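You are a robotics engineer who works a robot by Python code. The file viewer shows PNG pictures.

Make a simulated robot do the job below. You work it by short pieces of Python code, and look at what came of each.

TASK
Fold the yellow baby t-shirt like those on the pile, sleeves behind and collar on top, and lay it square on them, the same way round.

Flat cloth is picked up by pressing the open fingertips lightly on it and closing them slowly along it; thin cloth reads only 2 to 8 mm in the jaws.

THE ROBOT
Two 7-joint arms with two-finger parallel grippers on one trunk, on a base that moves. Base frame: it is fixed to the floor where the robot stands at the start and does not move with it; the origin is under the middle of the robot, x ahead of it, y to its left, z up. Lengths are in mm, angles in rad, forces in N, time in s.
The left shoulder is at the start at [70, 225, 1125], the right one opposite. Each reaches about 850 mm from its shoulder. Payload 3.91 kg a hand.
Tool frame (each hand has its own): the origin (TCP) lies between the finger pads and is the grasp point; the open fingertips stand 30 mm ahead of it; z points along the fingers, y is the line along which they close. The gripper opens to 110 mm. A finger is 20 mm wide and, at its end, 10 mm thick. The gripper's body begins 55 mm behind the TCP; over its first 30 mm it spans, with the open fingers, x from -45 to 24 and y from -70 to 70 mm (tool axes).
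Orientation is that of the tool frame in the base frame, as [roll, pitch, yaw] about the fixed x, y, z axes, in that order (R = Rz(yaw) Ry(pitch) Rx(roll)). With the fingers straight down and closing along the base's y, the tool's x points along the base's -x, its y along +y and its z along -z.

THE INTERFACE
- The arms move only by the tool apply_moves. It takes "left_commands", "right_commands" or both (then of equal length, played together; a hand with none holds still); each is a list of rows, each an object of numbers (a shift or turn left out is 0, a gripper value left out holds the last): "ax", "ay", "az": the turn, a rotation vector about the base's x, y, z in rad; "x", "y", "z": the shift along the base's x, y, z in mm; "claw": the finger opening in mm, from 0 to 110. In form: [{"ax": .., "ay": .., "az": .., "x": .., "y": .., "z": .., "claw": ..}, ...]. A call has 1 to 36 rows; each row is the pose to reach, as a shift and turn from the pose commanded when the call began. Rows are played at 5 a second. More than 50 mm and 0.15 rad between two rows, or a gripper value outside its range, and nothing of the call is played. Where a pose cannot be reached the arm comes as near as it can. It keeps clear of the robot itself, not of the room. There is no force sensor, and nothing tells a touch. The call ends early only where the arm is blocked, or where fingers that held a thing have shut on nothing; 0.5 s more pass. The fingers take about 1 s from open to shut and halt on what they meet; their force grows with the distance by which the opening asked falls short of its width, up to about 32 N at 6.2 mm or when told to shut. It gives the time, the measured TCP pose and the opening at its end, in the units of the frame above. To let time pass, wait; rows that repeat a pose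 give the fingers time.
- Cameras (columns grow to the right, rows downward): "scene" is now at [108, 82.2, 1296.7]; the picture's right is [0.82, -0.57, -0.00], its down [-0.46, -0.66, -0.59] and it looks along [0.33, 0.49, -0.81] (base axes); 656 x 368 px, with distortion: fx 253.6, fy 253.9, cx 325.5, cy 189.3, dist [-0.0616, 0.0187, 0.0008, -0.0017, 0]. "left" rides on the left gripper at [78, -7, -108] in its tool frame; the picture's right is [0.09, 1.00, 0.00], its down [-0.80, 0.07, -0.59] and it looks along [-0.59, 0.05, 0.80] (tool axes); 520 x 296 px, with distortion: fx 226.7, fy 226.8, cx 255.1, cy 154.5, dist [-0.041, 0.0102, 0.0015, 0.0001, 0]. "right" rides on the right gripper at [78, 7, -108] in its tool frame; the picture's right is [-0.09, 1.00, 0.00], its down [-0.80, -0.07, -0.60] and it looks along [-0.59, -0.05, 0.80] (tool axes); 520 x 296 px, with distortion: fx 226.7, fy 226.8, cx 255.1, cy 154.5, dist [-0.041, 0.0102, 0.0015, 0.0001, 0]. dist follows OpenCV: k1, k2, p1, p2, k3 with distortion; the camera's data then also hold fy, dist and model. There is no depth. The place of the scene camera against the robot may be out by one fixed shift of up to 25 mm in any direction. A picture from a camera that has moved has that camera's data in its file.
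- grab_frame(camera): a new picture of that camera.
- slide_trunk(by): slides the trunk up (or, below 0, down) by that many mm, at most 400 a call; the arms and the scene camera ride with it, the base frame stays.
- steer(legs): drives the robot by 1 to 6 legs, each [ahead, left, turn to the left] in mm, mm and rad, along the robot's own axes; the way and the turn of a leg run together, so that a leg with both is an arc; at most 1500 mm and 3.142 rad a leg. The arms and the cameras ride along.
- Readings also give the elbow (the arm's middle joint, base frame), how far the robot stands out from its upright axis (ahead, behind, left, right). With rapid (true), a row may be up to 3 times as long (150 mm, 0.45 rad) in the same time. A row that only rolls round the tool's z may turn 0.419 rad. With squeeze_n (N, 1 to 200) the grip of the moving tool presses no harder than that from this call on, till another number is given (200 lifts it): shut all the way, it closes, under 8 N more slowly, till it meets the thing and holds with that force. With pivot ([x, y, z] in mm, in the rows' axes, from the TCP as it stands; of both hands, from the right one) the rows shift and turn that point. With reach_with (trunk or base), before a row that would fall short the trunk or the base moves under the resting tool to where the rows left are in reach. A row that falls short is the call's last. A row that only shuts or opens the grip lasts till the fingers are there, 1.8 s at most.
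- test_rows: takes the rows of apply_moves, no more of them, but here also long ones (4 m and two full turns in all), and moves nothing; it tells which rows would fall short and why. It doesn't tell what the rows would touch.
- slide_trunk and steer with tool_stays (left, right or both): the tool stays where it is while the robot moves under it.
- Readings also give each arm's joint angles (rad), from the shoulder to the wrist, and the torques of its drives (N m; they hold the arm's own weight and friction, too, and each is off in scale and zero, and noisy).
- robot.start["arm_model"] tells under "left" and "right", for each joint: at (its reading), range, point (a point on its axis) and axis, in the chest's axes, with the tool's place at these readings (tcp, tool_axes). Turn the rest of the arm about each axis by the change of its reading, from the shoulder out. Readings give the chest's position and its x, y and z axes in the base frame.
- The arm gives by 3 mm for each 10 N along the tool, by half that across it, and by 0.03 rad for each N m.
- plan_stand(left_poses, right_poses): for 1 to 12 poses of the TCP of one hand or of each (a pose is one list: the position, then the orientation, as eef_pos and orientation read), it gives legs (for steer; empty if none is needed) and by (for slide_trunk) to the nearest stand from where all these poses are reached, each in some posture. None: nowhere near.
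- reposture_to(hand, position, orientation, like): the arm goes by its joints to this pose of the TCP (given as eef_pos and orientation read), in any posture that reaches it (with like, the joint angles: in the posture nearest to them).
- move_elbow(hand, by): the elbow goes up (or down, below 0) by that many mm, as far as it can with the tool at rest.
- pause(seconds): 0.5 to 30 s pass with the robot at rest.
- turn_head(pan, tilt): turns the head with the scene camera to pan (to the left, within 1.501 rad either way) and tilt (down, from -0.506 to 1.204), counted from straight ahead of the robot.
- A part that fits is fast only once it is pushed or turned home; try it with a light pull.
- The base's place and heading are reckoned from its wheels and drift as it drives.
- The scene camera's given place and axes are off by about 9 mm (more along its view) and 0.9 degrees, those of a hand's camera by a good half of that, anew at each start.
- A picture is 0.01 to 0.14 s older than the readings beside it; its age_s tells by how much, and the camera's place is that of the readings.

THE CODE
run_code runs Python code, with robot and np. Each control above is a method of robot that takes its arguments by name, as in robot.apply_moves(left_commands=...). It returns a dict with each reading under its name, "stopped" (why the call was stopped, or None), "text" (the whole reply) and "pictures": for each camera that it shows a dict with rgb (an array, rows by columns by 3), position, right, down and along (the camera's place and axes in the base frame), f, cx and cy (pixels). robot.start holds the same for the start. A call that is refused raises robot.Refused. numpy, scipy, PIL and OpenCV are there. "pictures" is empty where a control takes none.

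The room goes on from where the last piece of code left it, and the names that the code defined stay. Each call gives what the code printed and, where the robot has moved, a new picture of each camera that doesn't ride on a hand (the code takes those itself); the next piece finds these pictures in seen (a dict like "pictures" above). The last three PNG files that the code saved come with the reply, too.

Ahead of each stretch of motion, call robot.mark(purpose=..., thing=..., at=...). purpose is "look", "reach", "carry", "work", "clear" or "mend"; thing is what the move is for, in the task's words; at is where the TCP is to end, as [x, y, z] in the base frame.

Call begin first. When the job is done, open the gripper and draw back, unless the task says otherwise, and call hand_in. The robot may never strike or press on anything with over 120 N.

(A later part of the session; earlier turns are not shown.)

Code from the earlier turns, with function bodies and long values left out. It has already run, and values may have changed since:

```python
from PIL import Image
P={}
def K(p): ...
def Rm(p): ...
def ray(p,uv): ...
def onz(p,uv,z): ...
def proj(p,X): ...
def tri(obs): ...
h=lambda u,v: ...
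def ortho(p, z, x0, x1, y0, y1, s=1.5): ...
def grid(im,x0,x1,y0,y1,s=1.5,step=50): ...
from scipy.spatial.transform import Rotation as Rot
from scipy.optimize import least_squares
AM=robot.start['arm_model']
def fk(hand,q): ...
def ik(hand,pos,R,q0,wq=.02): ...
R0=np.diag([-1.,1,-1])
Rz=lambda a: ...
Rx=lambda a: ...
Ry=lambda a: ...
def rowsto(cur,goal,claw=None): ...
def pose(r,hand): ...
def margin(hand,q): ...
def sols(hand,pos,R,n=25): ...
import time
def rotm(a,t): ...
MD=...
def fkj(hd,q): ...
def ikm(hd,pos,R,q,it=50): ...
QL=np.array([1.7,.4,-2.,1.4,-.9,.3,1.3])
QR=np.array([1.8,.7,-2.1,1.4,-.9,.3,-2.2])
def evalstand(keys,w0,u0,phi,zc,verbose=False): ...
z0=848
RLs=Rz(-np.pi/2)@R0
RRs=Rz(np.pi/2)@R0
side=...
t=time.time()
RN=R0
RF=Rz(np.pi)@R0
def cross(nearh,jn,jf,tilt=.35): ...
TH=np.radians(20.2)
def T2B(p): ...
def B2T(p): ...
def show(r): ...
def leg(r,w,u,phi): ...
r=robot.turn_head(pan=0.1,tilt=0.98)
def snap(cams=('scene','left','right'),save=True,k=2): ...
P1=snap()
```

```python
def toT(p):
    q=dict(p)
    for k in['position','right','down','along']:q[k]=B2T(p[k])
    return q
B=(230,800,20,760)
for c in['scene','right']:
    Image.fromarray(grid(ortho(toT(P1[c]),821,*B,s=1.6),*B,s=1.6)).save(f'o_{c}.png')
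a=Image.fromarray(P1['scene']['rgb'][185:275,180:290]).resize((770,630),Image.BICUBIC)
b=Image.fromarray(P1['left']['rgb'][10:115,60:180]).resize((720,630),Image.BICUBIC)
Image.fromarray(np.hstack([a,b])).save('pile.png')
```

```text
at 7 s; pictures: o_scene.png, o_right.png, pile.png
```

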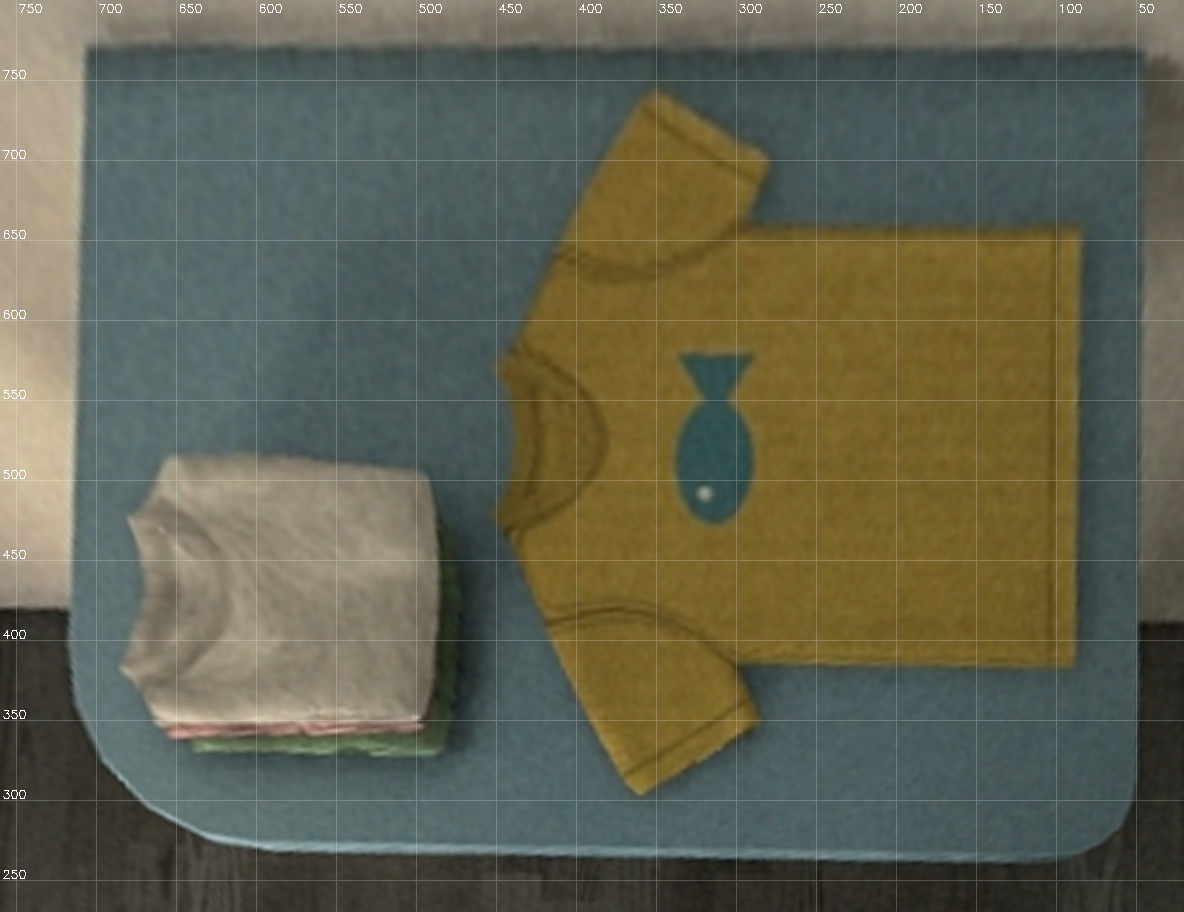

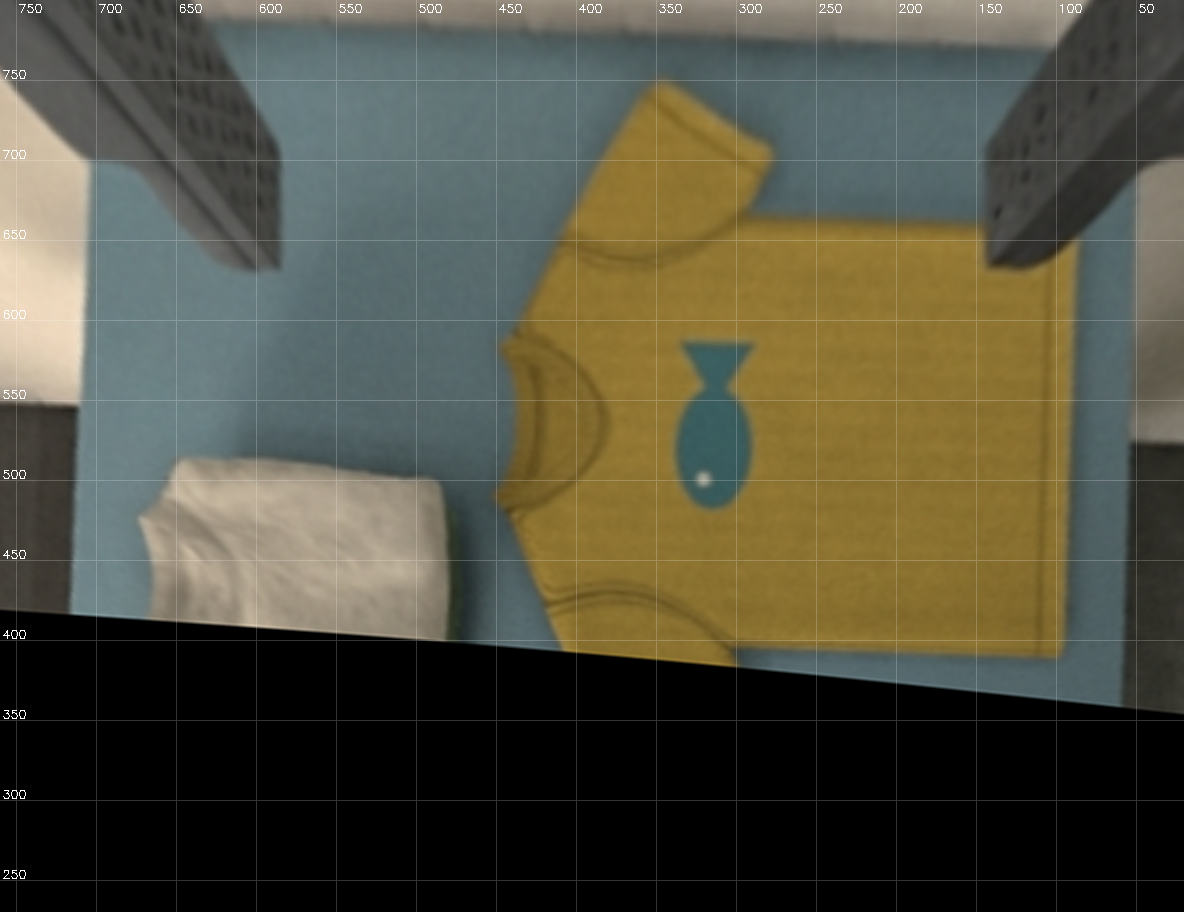

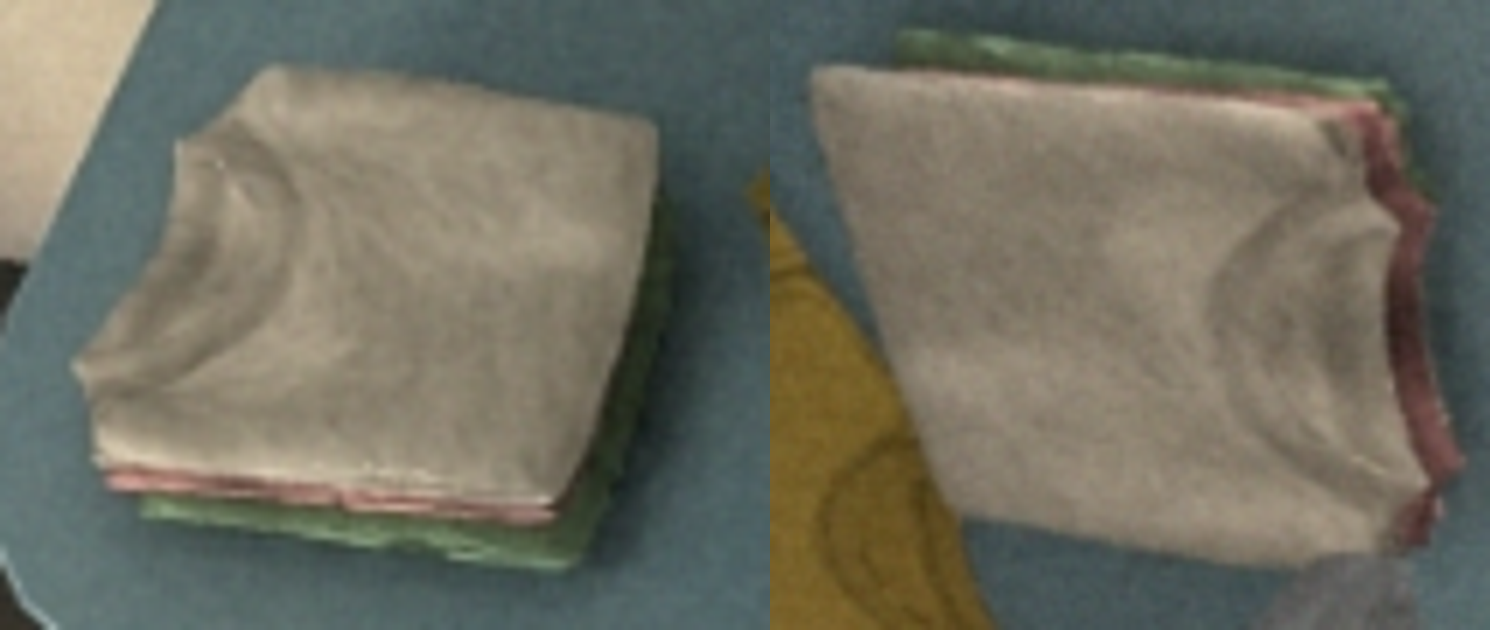

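```python
def chestT(r):
    return np.array(r['chest position']),np.array(r['chest axes']).T
def ikB(hd,pT,RT,r,q0):
    c,A=chestT(r);return ikm(hd,A.T@(T2B(pT)-c),A.T@Rz(TH)@RT,q0,60)
def eul(RT): return [float(v) for v in Rot.from_matrix(Rz(TH)@RT).as_euler('xyz')]
fl=lambda a:[float(v) for v in a]
qr0=QR.copy();qr0[6]=.8
pR=[450,106,960];pL=[452,412,960]
qr,m,_=ikB('right',pR,RRs,r,qr0);print(qr,m)
ql,m,_=ikB('left',pL,RLs,r,QL);print(ql,m)
robot.mark(purpose='reach',thing='yellow baby t-shirt',at=fl(T2B(pR)))
r=robot.reposture_to(hand='right',position=fl(T2B(pR)),orientation=eul(RRs),like=fl(qr));show(r)
robot.mark(purpose='reach',thing='yellow baby t-shirt',at=fl(T2B(pL)))
r=robot.reposture_to(hand='left',position=fl(T2B(pL)),orientation=eul(RLs),like=fl(ql));show(r)
P2=snap();r2=r
```

```text
[ 2.    0.76 -2.2   1.99 -1.16  0.15  1.17] 0.30904896968016105
[ 1.98  0.46 -2.16  1.92 -1.08  0.22  1.4 ] 0.38665547625161323
stopped None
time 12.3
left_eef_pos [53.2, 890.6, 1221.2]
left_orientation [-3.14, -0.003, -2.787]
left_width 110.0
left_joint angles [0.166, 2.494, -0.278, 1.749, -1.342, 0.885, 1.641]
right_eef_pos [386.0, 254.9, 960.0]
right_orientation [3.14, 0.0, -1.218]
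right_width 110.0
right_joint angles [2.028, 0.756, -2.227, 2.005, -1.136, 0.161, 1.176]
robot x, y, heading [-87.0, 294.2, 0.354]
chest position [-84.1, 294.8, 1250.0]
stopped None
time 17.6
left_eef_pos [281.7, 542.2, 959.7]
left_orientation [-3.14, -0.002, 1.922]
left_width 110.0
left_joint angles [1.96, 0.483, -2.117, 1.934, -1.121, 0.195, 1.4]
right_eef_pos [386.2, 253.9, 959.9]
right_orientation [3.14, 0.002, -1.218]
right_width 110.0
right_joint angles [2.018, 0.766, -2.206, 2.011, -1.154, 0.155, 1.175]
robot x, y, heading [-87.0, 294.2, 0.354]
chest position [-82.5, 293.7, 1248.7]
at 18 s; pictures: scene, scene.png, left.png, right.png
```

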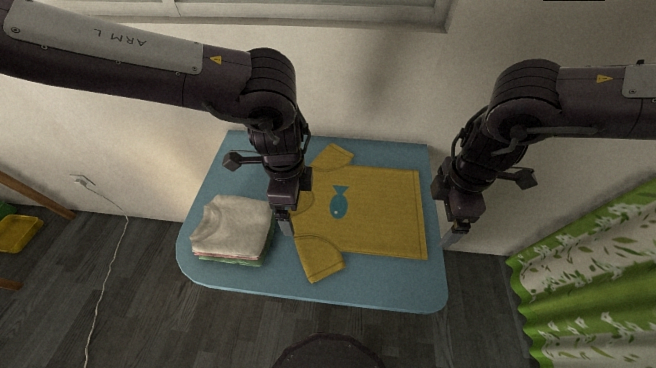

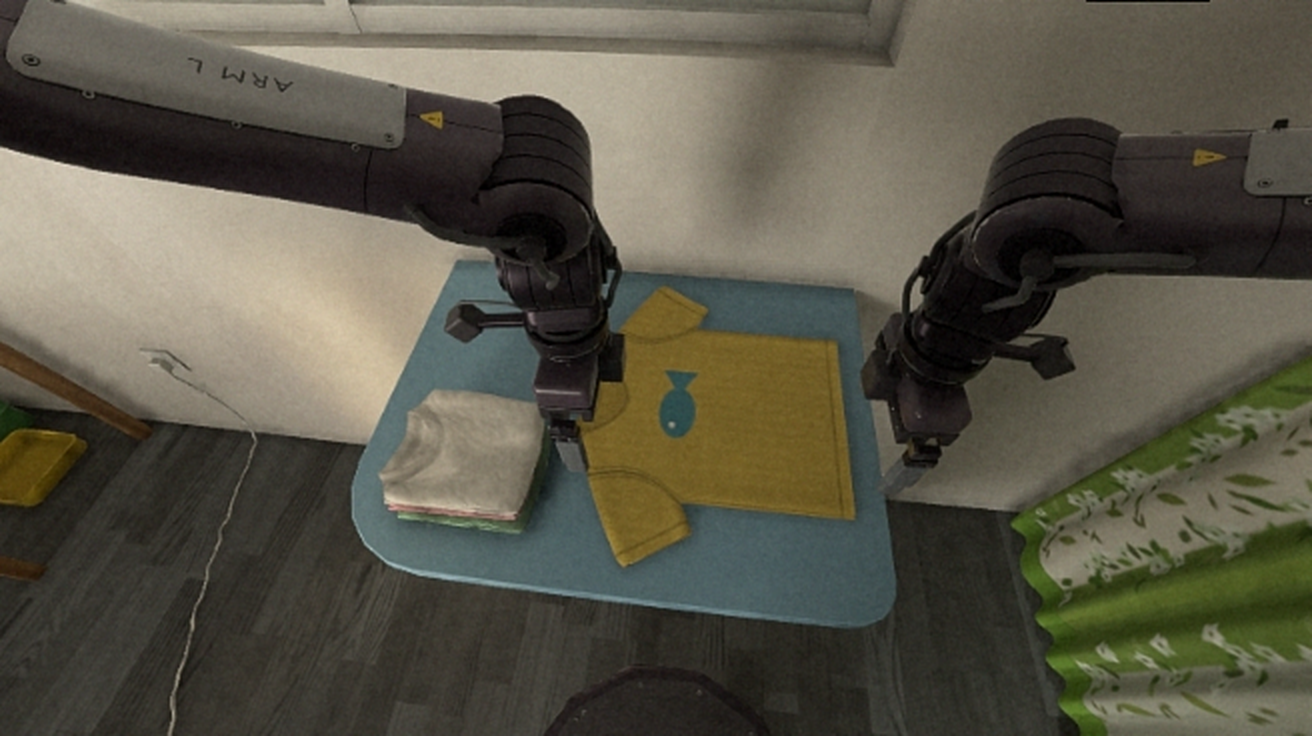

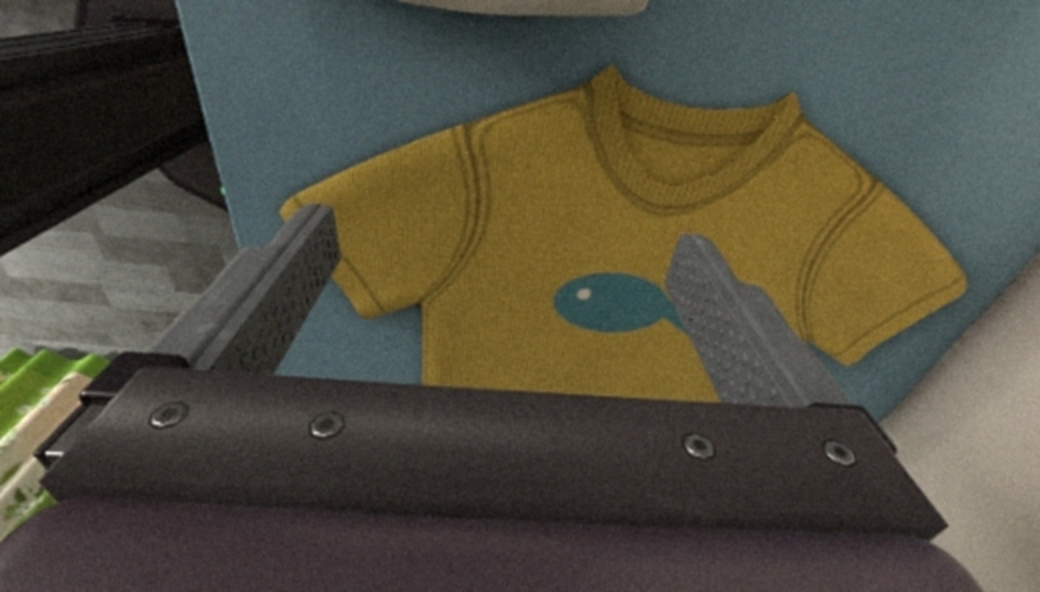

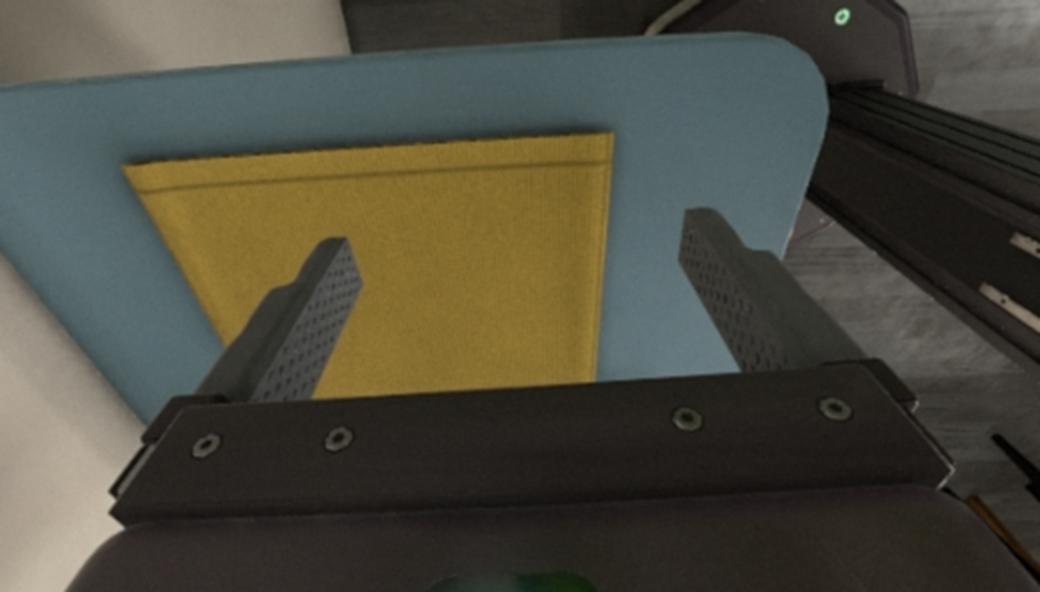

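```python
IM={'S0':(P['scene'],'scene',0),'L0':(P['left'],'left',0),'R0':(P['right'],'right',0),'S1':(P1['scene'],'scene',1),'L1':(P1['left'],'left',1),'R1':(P1['right'],'right',1),'L2':(P2['left'],'left',1),'R2':(P2['right'],'right',1)}
OB=dict(hemfar=dict(S0=(846,305),L0=(318,327),R0=(771,231),S1=(837,342),R2=(122,166)),
hemnear=dict(S0=(743,457),L0=(148,60),S1=(856,519),R1=(236,31),R2=(614,132)),
eye=dict(S0=(629,307),L0=(471,121),S1=(674,425),L1=(74,174),R1=(464,120),L2=(583,294)),
colnear=dict(S0=(546,278),L0=(635,60),S1=(574,429),R1=(579,97),L2=(611,64)),
colfar=dict(S0=(594,240),L0=(643,180),S1=(591,364),R1=(576,181),L2=(795,91)),
slfo=dict(S0=(711,206),L0=(567,344),S1=(667,287),R1=(509,298),L2=(968,284)),
slfi=dict(S0=(735,236),L0=(492,326),R0=(973,196),S1=(710,310),R1=(454,275),L2=(848,366)),
pit=dict(S1=(684,502),L2=(421,302),R1=(437,14),S0=(588,367)),
slni=dict(S1=(692,535),L2=(364,318),S0=(580,393)),
tail1=dict(L0=(467,224),R0=(1005,67),R1=(448,192),L1=(83,236),S1=(699,373)),
tail2=dict(L0=(516,212),R1=(486,191),L1=(116,240),S1=(667,371)),
tab=dict(S0=(556,136),L0=(902,305),S1=(459,261),L1=(414,373)),
pcolfar=dict(S1=(411,410),R1=(786,69),L1=(2*(60+(1430-770)/6),2*(10+488/6))),
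pcolnear=dict(S1=(381,476),L1=(2*(60+(1400-770)/6),2*(10+228/6))),
pnear=dict(S1=(518,513),L1=(134,43)),
pfar=dict(S1=(548,405),R1=(611,106),L0=(694,56)))
FT={'left':[((10,-55,30),(333,207)),((-10,-55,30),(340,256)),((10,55,30),(682,236)),((-10,55,30),(665,281))],
'right':[((10,-55,30),(346,237)),((-10,-55,30),(362,282)),((10,55,30),(686,211)),((-10,55,30),(679,259))]}
def corr(p,e,odo=None):
    q=dict(p);R=Rm(p);pos=np.array(p['position'],float)+R@e[:3];R=R@Rot.from_rotvec(e[3:]).as_matrix()
    if odo is not None: pos=Rz(odo[2])@pos+[odo[0],odo[1],0];R=Rz(odo[2])@R
    q['position']=pos;q['right'],q['down'],q['along']=R.T;return q
names=list(OB);X0=np.array([tri([(IM[k][0],h(*uv)) for k,uv in OB[n].items()])[0] for n in names])
CI={'scene':0,'left':1,'right':2}
def resid(x,useft=True):
    E=x[:18].reshape(3,6);odo=x[18:21];X=x[21:].reshape(-1,3);out=[]
    cams={k:corr(p,E[CI[c]],odo if s==0 else None) for k,(p,c,s) in IM.items()}
    for i,n in enumerate(names):
        for k,uv in OB[n].items(): out+=list((proj(cams[k],X[i])[0]-h(*uv))/(.6 if n[0]!='p' or n=='pit' else 1.5))
    if useft:
      for hd,k in[('left','L2'),('right','R2')]:
        p,R=pose(r2,hd)
        for t,uv in FT[hd]: out+=list((proj(cams[k],p+R@np.array(t,float))[0]-h(*uv))/1.5)
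    out+=list(E[0]/[10,10,10,.01,.01,.01])+list(E[1]/[3,3,4,.006,.006,.006])+list(E[2]/[3,3,4,.006,.006,.006])+list(odo/[8,8,.015])
    zs=X[:11,2];out+=list((zs-zs.mean())/1.5)
    return np.array(out)
for ft in[False,True]:
    s=least_squares(resid,np.r_[np.zeros(21),X0.ravel()],x_scale='jac',loss='soft_l1',args=(ft,))
    E=s.x[:18].reshape(3,6);print(E*[1,1,1,57,57,57],s.x[18:21],np.sqrt(np.mean(s.fun**2)))
    cov=np.linalg.inv(s.jac.T@s.jac);sd=np.sqrt(np.diag(cov))[21:].reshape(-1,3)
    for n,X,d in zip(names,s.x[21:].reshape(-1,3),sd):print(n,B2T(X),d)
def cT(p,c): return toT(corr(p,E[CI[c]]))
B=(280,780,40,720)
a=ortho(cT(P2['left'],'left'),822,*B,s=1.8);b=ortho(cT(P2['right'],'right'),822,*B,s=1.8)
a[:,int((720-260)*1.8):]=b[:,int((720-260)*1.8):]
Image.fromarray(grid(a,*B,s=1.8)).save('o.png')
```

```text
[[ 9.88 -5.73 19.53  0.88 -0.36  1.74]
 [ 3.59  6.02  7.52 -0.28 -0.4   0.18]
 [-1.37  1.56 -0.31 -0.71 -0.12  0.33]] [  1.78 -10.76   0.  ] 1.174271837721263
hemfar [666.43  89.35 824.74] [1.78 1.61 3.87]
hemnear [396.42  99.06 826.5 ] [1.17 1.04 3.78]
eye [507.52 318.62 826.43] [1.36 1.08 3.96]
colnear [498.55 450.1  822.27] [1.39 0.99 4.42]
colfar [592.71 445.96 824.83] [1.69 1.37 4.05]
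slfo [758.51 346.22 824.42] [2.86 1.42 4.07]
slfi [710.98 273.87 827.46] [2.11 1.35 3.88]
pit [403.27 304.21 826.37] [1.24 1.54 3.92]
slni [365.07 288.42 827.58] [1.29 1.59 4.07]
tail1 [592.36 286.28 824.44] [1.6  1.18 3.81]
tail2 [593.03 331.93 825.95] [1.71 1.16 3.99]
tab [804.03 700.79 819.02] [3.4  2.84 4.87]
pcolfar [477.71 646.95 870.21] [2.38 2.56 5.85]
pcolnear [391.25 650.01 871.69] [2.61 2.49 6.58]
pnear [358.49 479.39 873.46] [2.57 2.6  5.84]
pfar [495.41 474.5  878.91] [ 2.43  4.38 12.06]
[[ 9.79 -2.19 24.57  0.87 -0.49  1.74]
 [ 1.67  0.74 11.31 -0.38 -0.24  0.18]
 [-2.    2.04  6.59 -0.14  0.11  0.19]] [ 2.19 -9.46  0.  ] 1.2208799578547702
hemfar [665.19  92.01 819.77] [1.4  1.23 1.74]
hemnear [396.6  100.68 821.47] [0.75 0.68 1.34]
eye [506.3  320.26 821.34] [0.96 0.92 1.74]
colnear [497.03 451.51 817.03] [0.97 0.87 2.63]
colfar [590.81 447.44 820.06] [1.28 1.37 2.01]
slfo [756.15 348.63 819.89] [2.19 1.23 1.91]
slfi [708.99 276.16 822.79] [1.6  1.17 1.7 ]
pit [402.47 306.24 821.44] [0.83 1.32 1.69]
slni [364.18 290.31 822.44] [0.87 1.44 1.93]
tail1 [590.92 288.27 820.08] [1.19 1.03 1.54]
tail2 [591.52 333.56 821.13] [1.36 1.03 1.9 ]
tab [800.16 701.45 815.93] [2.77 2.62 3.  ]
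pcolfar [475.99 647.07 866.15] [2.23 2.46 4.64]
pcolnear [389.81 650.17 867.95] [2.52 2.38 5.48]
pnear [357.57 480.25 868.89] [2.48 2.54 4.59]
pfar [493.37 474.79 875.82] [ 2.26  4.39 11.51]
at 18 s; pictures: o.png
```

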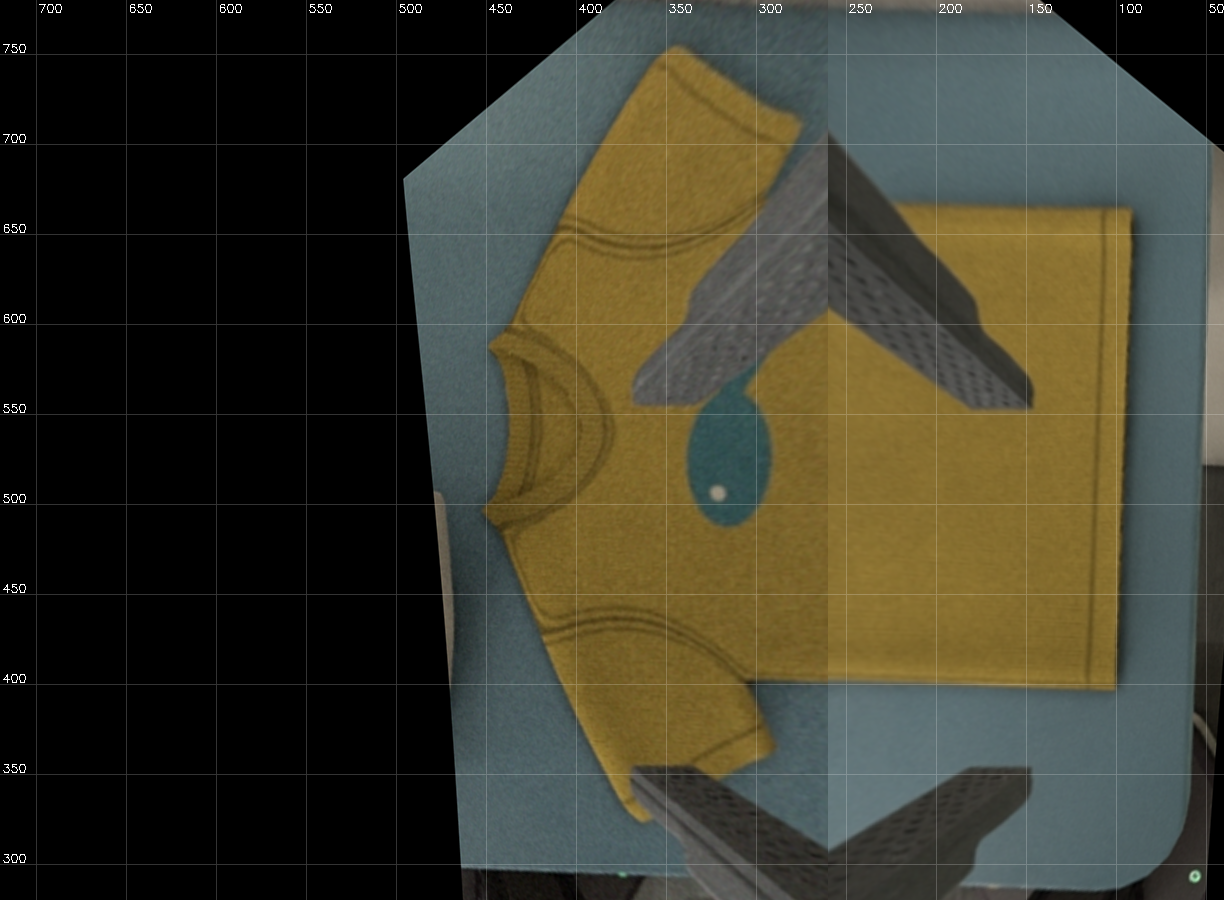

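```python
B=(310,540,440,700)
rows=[]
for z in[858,868]:
    rows.append(np.hstack([grid(ortho(cT(P1[c],c),z,*B,s=2),*B,s=2,step=25) for c in['scene','left','right']]))
Image.fromarray(np.vstack(rows)).save('o.png')
```

```text
at 18 s; pictures: o.png
```

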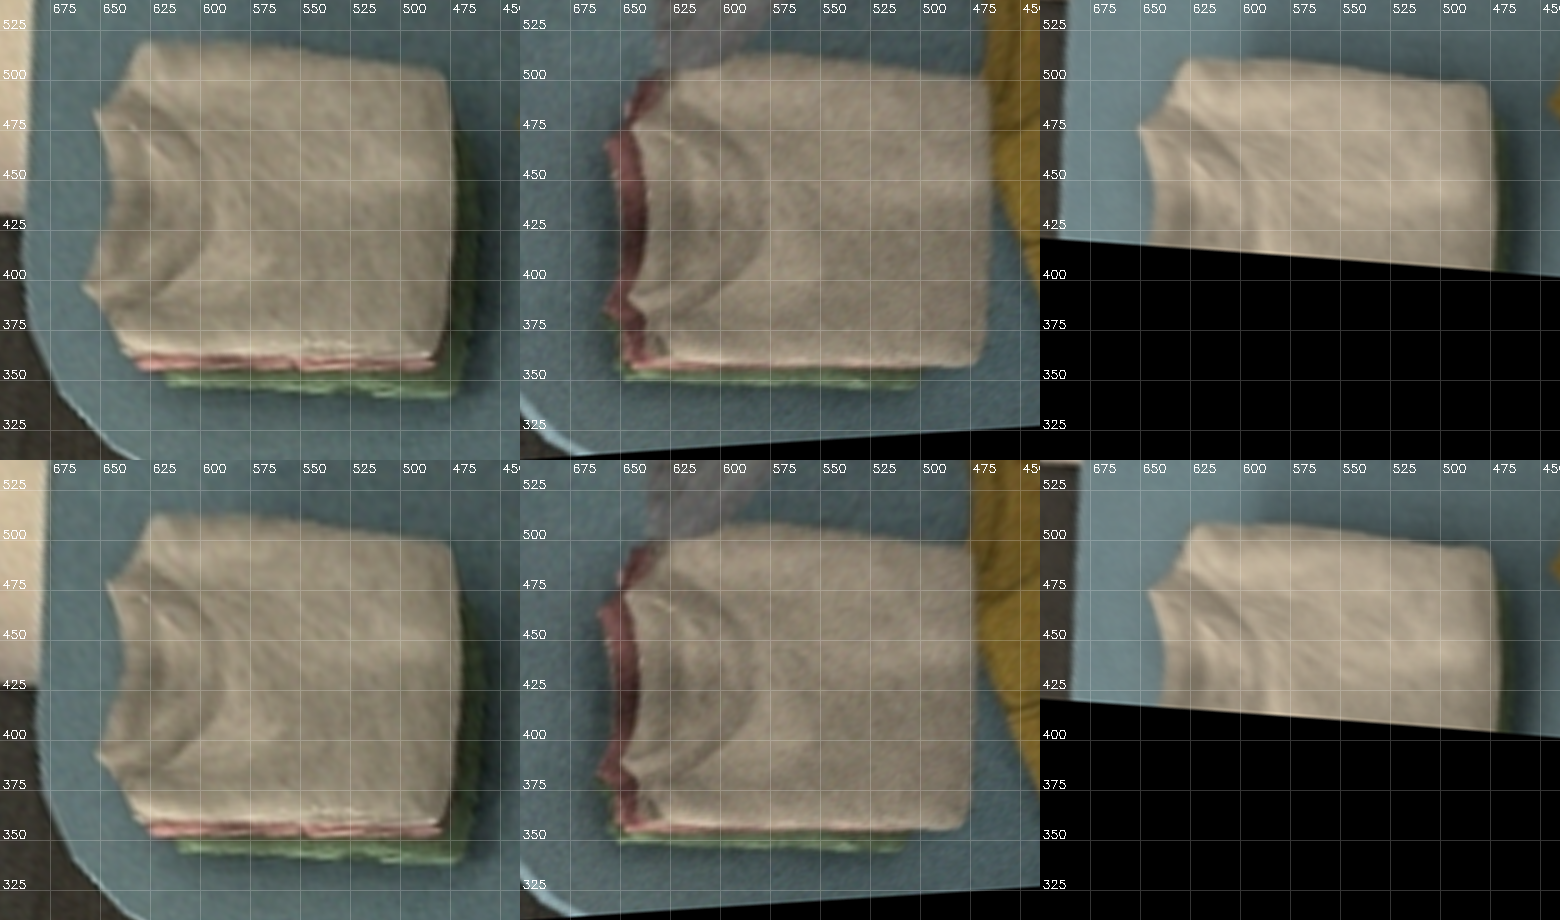

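```python
from scipy.spatial.transform import Slerp
def poseT(r,hd):
    p,R=pose(r,hd);return B2T(p),Rz(-TH)@R
CMD={'left':[np.array(pL,float),RLs,110.],'right':[np.array(pR,float),RRs,110.]}
def seg(a,b,n,ease=True):
    out=[];rv=Rot.from_matrix(b[1]@a[1].T).as_rotvec()
    for i in range(1,n+1):
        s=i/n
        if ease is True:s=s*s*(3-2*s)
        elif ease=='out':s=1-(1-s)**2
        elif ease=='in':s=s*s
        out.append([np.array(a[0])+(np.array(b[0],float)-a[0])*s,Rot.from_rotvec(rv*s).as_matrix()@a[1],a[2]+(b[2]-a[2])*s])
    return out
def mkrows(hd,path,claw=True):
    c=CMD[hd];return [rowsto((T2B(c[0]),Rz(TH)@c[1]),(T2B(p),Rz(TH)@R),(cw if claw else None)) for p,R,cw in path]
def test(**paths):
    t=robot.test_rows(**{hd+'_commands':mkrows(hd,p) for hd,p in paths.items()})['text'];print(t);return t
def play(extra={},**paths):
    global r
    r=robot.apply_moves(**{hd+'_commands':mkrows(hd,p) for hd,p in paths.items()},**extra)
    for hd,p in paths.items():CMD[hd]=[np.array(p[-1][0],float),p[-1][1],p[-1][2]]
    rep();return r
def rep():
    print('t',r['time'],'stopped',r['stopped'])
    for hd in CMD:
        p,R=poseT(r,hd);print(hd,p,'err',p-CMD[hd][0],'rot',Rot.from_matrix(R@CMD[hd][1].T).as_rotvec()*57.3,'w',r[hd+'_width'],'tq',r[hd+'_joint torques'])
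    ex=[l for l in r['text'].split('\n') if not l.startswith(('time','left_','right_','trunk travel','robot x','stands','chest','head'))]
    if ex:print(ex)
def mark(p,at,thing='yellow baby t-shirt'):robot.mark(purpose=p,thing=thing,at=fl(T2B(at)))
rep()
AX=np.radians(-1.9);RL=Rz(AX)@RLs;RR=Rz(AX)@RRs
gL=[465.8,416,854];gR=[455.6,114,854]
mark('reach',gL)
pl=seg(CMD['left'],[gL,RL,42],9);pr=seg(CMD['right'],[gR,RR,42],9)
for p in(pl,pr):
    for i,x in enumerate(p):x[2]=max(42,110-17*(i+1))
play(left=pl,right=pr)
P3=snap();r3=r
```

```text
t 17.6 stopped None
left [451.59 411.58 959.7 ] err [-0.41 -0.42 -0.3 ] rot [ 0.11  0.09 -0.08] w 110.0 tq [15.61, 0.1, 7.6, -1.59, -0.09, 0.02, 0.0]
right [450.12 104.93 959.9 ] err [ 0.12 -1.07 -0.1 ] rot [0.11 0.09 0.01] w 110.0 tq [13.58, -2.27, 5.77, -3.6, 0.18, -0.12, -0.13]
t 20.5 stopped None
left [465.43 415.87 853.6 ] err [-0.37 -0.13 -0.4 ] rot [-0.11  0.1  -0.07] w 41.7 tq [16.07, 0.08, 6.79, -0.65, -0.05, -0.05, 0.04]
right [456.17 113.57 854.4 ] err [ 0.57 -0.43  0.4 ] rot [0.17 0.09 0.2 ] w 41.7 tq [14.25, -1.25, 5.85, -2.18, 0.1, -0.04, -0.11]
["left joints allow a turn about the tool's z of: [4.363, -1.92]", "right joints allow a turn about the tool's z of: [1.92, -4.189]"]
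at 20 s; pictures: scene, scene.png, left.png, right.png
```

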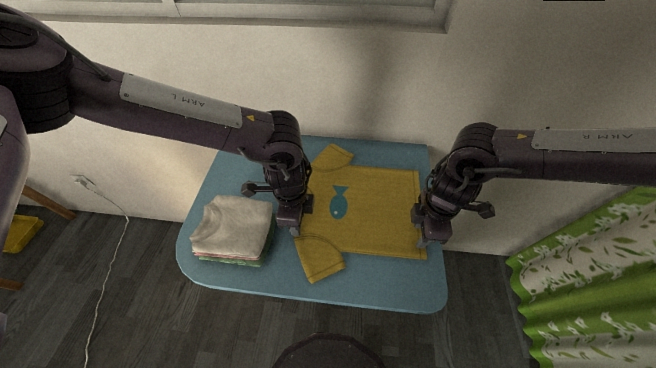

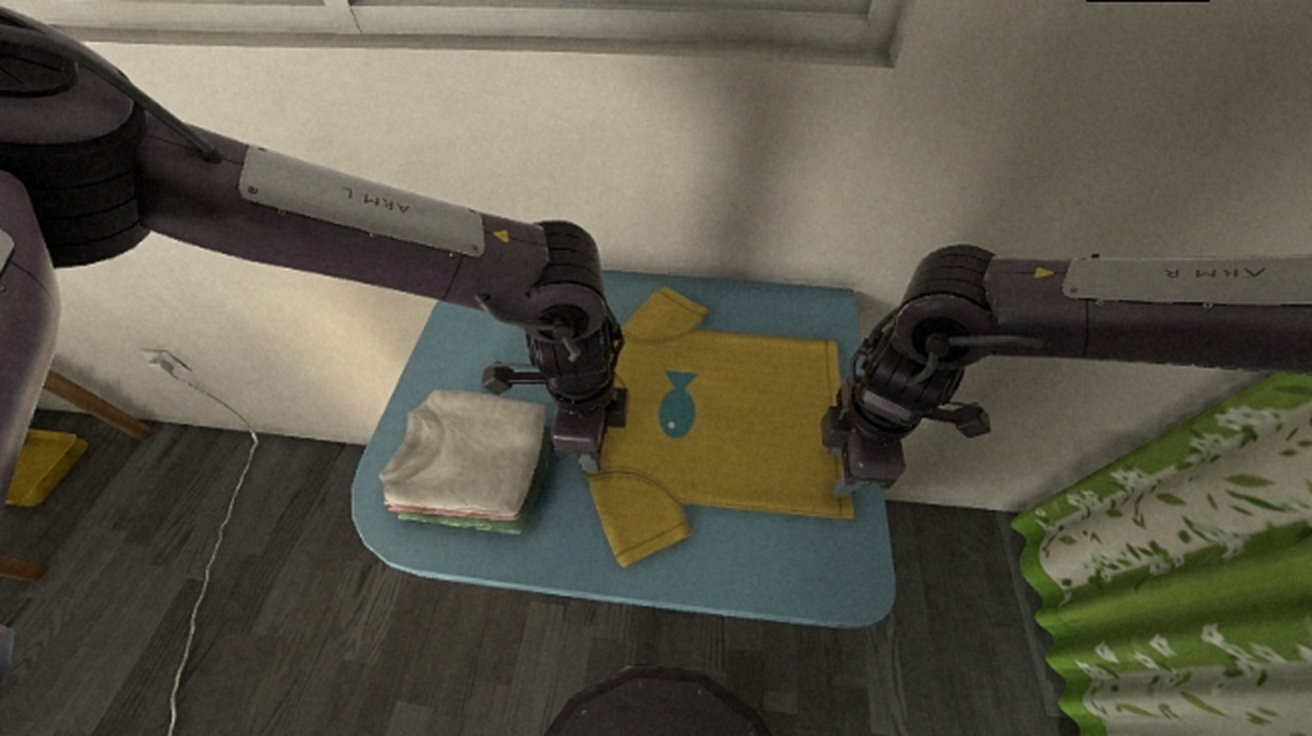

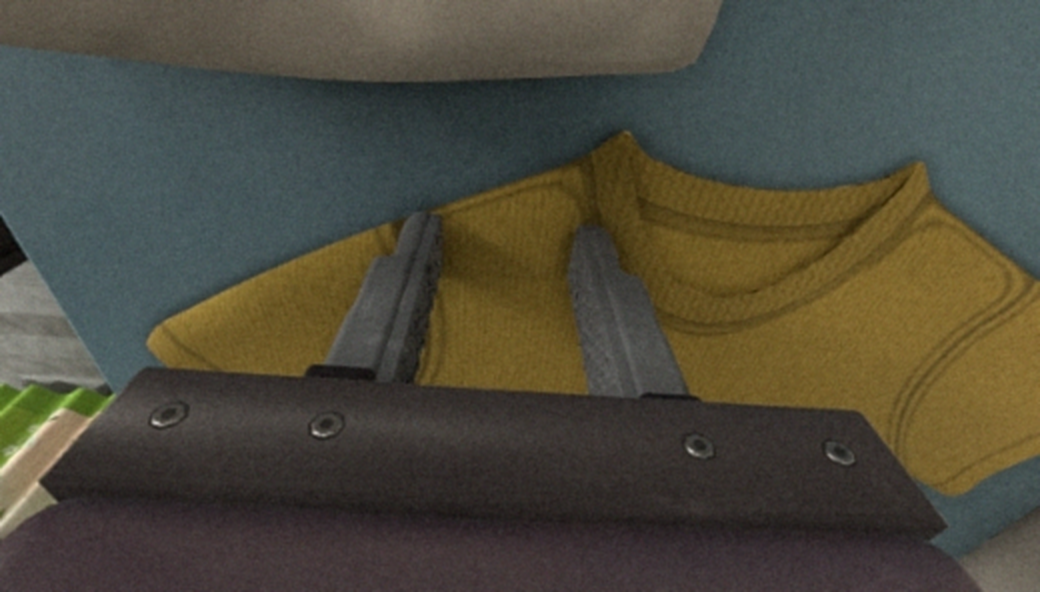

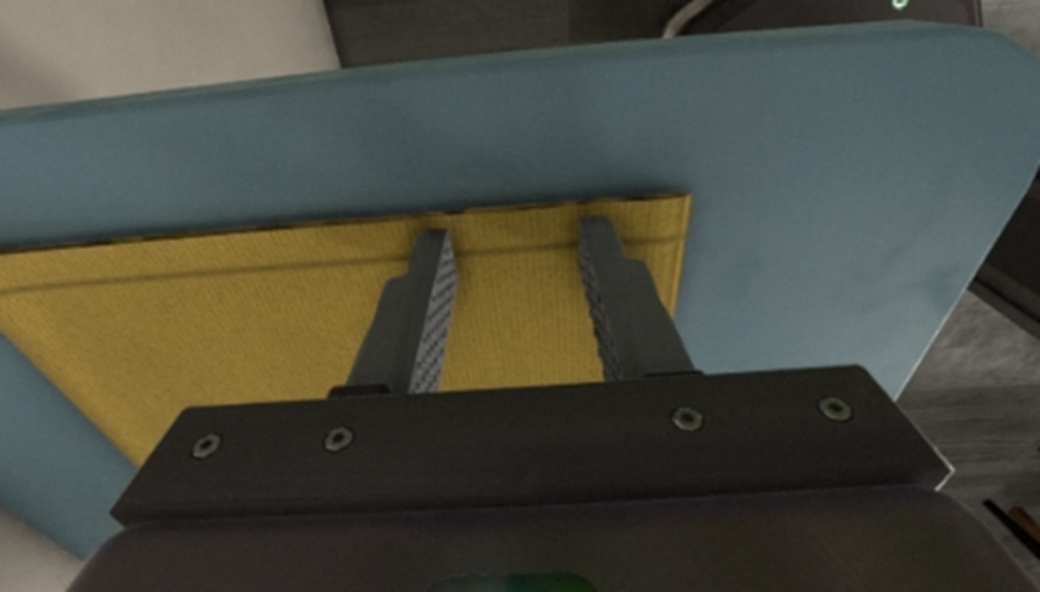

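```python
IM['L3']=(P3['left'],'left',1);IM['R3']=(P3['right'],'right',1)
OB['hemnear']['R3']=(691,194);OB['colnear']['L3']=(627,130);OB['colfar']['L3']=(920,161)
for ft in[False,True]:
    s=least_squares(resid,np.r_[np.zeros(21),X0.ravel()],x_scale='jac',loss='soft_l1',args=(ft,))
    E=s.x[:18].reshape(3,6);print(E*[1,1,1,57,57,57],s.x[18:21],np.sqrt(np.mean(s.fun**2)))
    for n,X in list(zip(names,s.x[21:].reshape(-1,3)))[:5]:print(n,B2T(X))
ims=[]
for hd,box in[('left',(170,70,340,170)),('right',(185,75,355,175))]:
    ims.append(np.array(Image.fromarray(P3[hd]['rgb']).crop(box).resize((1020,600),Image.BICUBIC)))
Image.fromarray(np.clip(np.vstack(ims)*1.5,0,255).astype('u1')).save('z.png')
def force(r,hd):
    q=np.array(r[hd+'_joint angles']);x,R,pts,J=fkj(hd,q);return J[2]*.3
for hd in CMD:print(hd,force(r2,hd),force(r3,hd))
```

```text
[[ 9.7  -4.81 18.58  1.01 -0.32  1.76]
 [ 3.44  6.15  6.13 -0.39 -0.34  0.23]
 [-0.4   0.25 -2.15 -0.98 -0.25  0.34]] [  1.35 -10.53  -0.  ] 1.204109298661305
hemfar [666.8   88.37 825.24]
hemnear [396.39  98.68 826.87]
eye [508.   318.25 826.81]
colnear [499.62 450.01 823.63]
colfar [594.09 446.21 823.4 ]
[[ 9.97 -2.03 25.37  0.92 -0.53  1.68]
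 [ 1.5   0.8  10.7  -0.38 -0.13  0.13]
 [-1.62  1.39  5.72 -0.31  0.12  0.12]] [ 2.32 -8.82  0.  ] 1.2587470492825148
hemfar [665.76  92.24 819.62]
hemnear [397.57 101.28 822.14]
eye [506.95 320.39 821.18]
colnear [498.03 451.8  817.59]
colfar [592.22 448.29 817.17]
left [ 0.36  0.05  0.26 -0.07 -0.   -0.   -0.  ] [ 0.37  0.02  0.25 -0.03  0.   -0.   -0.  ]
right [ 0.36  0.01  0.27 -0.06  0.   -0.   -0.  ] [ 0.37  0.    0.26  0.    0.   -0.   -0.  ]
at 20 s; pictures: z.png
```

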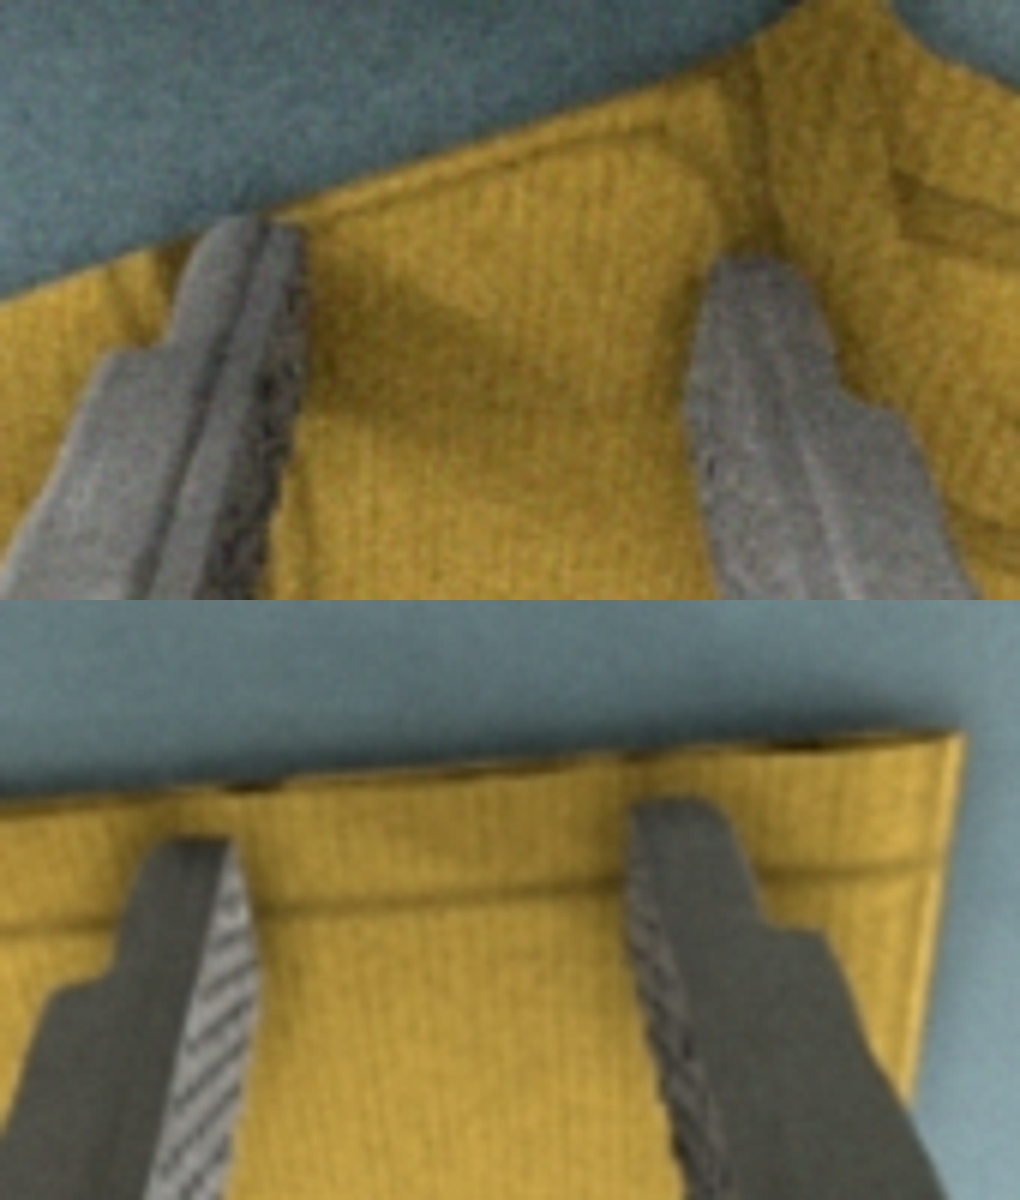

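```python
def dz(hd,d,n=2,cw=None):
    c=CMD[hd];return seg(c,[c[0]+[0,0,d],c[1],c[2] if cw is None else cw],n,ease=False)
play(left=dz('left',-5),right=dz('right',-5))
```

```text
t 21.0 stopped None
left [465.39 415.77 852.  ] err [-0.41 -0.23  3.  ] rot [-0.12 -0.09 -0.13] w 41.7 tq [12.89, 0.06, 5.15, -0.36, 0.18, -0.13, -0.1]
right [456.   113.95 852.5 ] err [ 0.4  -0.05  3.5 ] rot [0.12 0.02 0.08] w 41.7 tq [11.36, -1.79, 4.38, -1.69, 0.91, -0.03, -0.19]
["left joints allow a turn about the tool's z of: [4.363, -1.92]", "right joints allow a turn about the tool's z of: [1.92, -4.189]"]
at 21 s; pictures: scene
```

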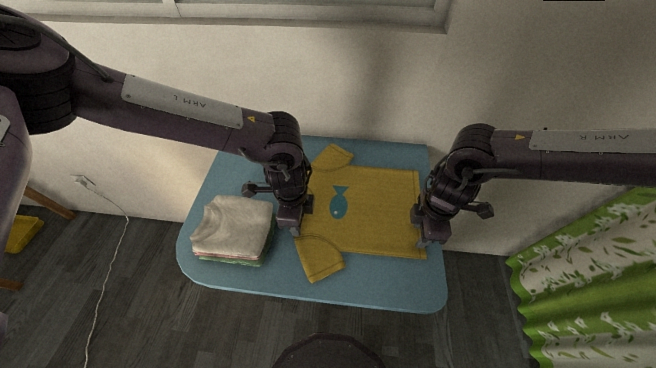

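```python
def pinch(hd,up=1.0):
    c=CMD[hd];ws=list(np.arange(c[2]-4.5,5,-4.5))+[0,0]
    return [[c[0]+[0,0,up*min(1,(i+1)/len(ws))],c[1],float(w)] for i,w in enumerate(ws)]
mark('work',CMD['left'][0])
play(left=pinch('left'),right=pinch('right'))
P4=snap()
```

```text
t 25.0 stopped None
left [465.8  415.73 852.2 ] err [ 0.   -0.27  2.2 ] rot [-0.29 -0.08  0.1 ] w 3.5 tq [13.65, -0.1, 5.36, -0.4, -0.12, 0.05, -0.02]
right [456.24 114.61 852.7 ] err [0.64 0.61 2.7 ] rot [ 0.11 -0.21  0.19] w 3.1 tq [12.41, -0.88, 4.06, -1.86, 0.07, 0.01, -0.12]
["left joints allow a turn about the tool's z of: [4.363, -1.92]", "right joints allow a turn about the tool's z of: [1.92, -4.189]"]
at 25 s; pictures: scene, scene.png, left.png, right.png
```

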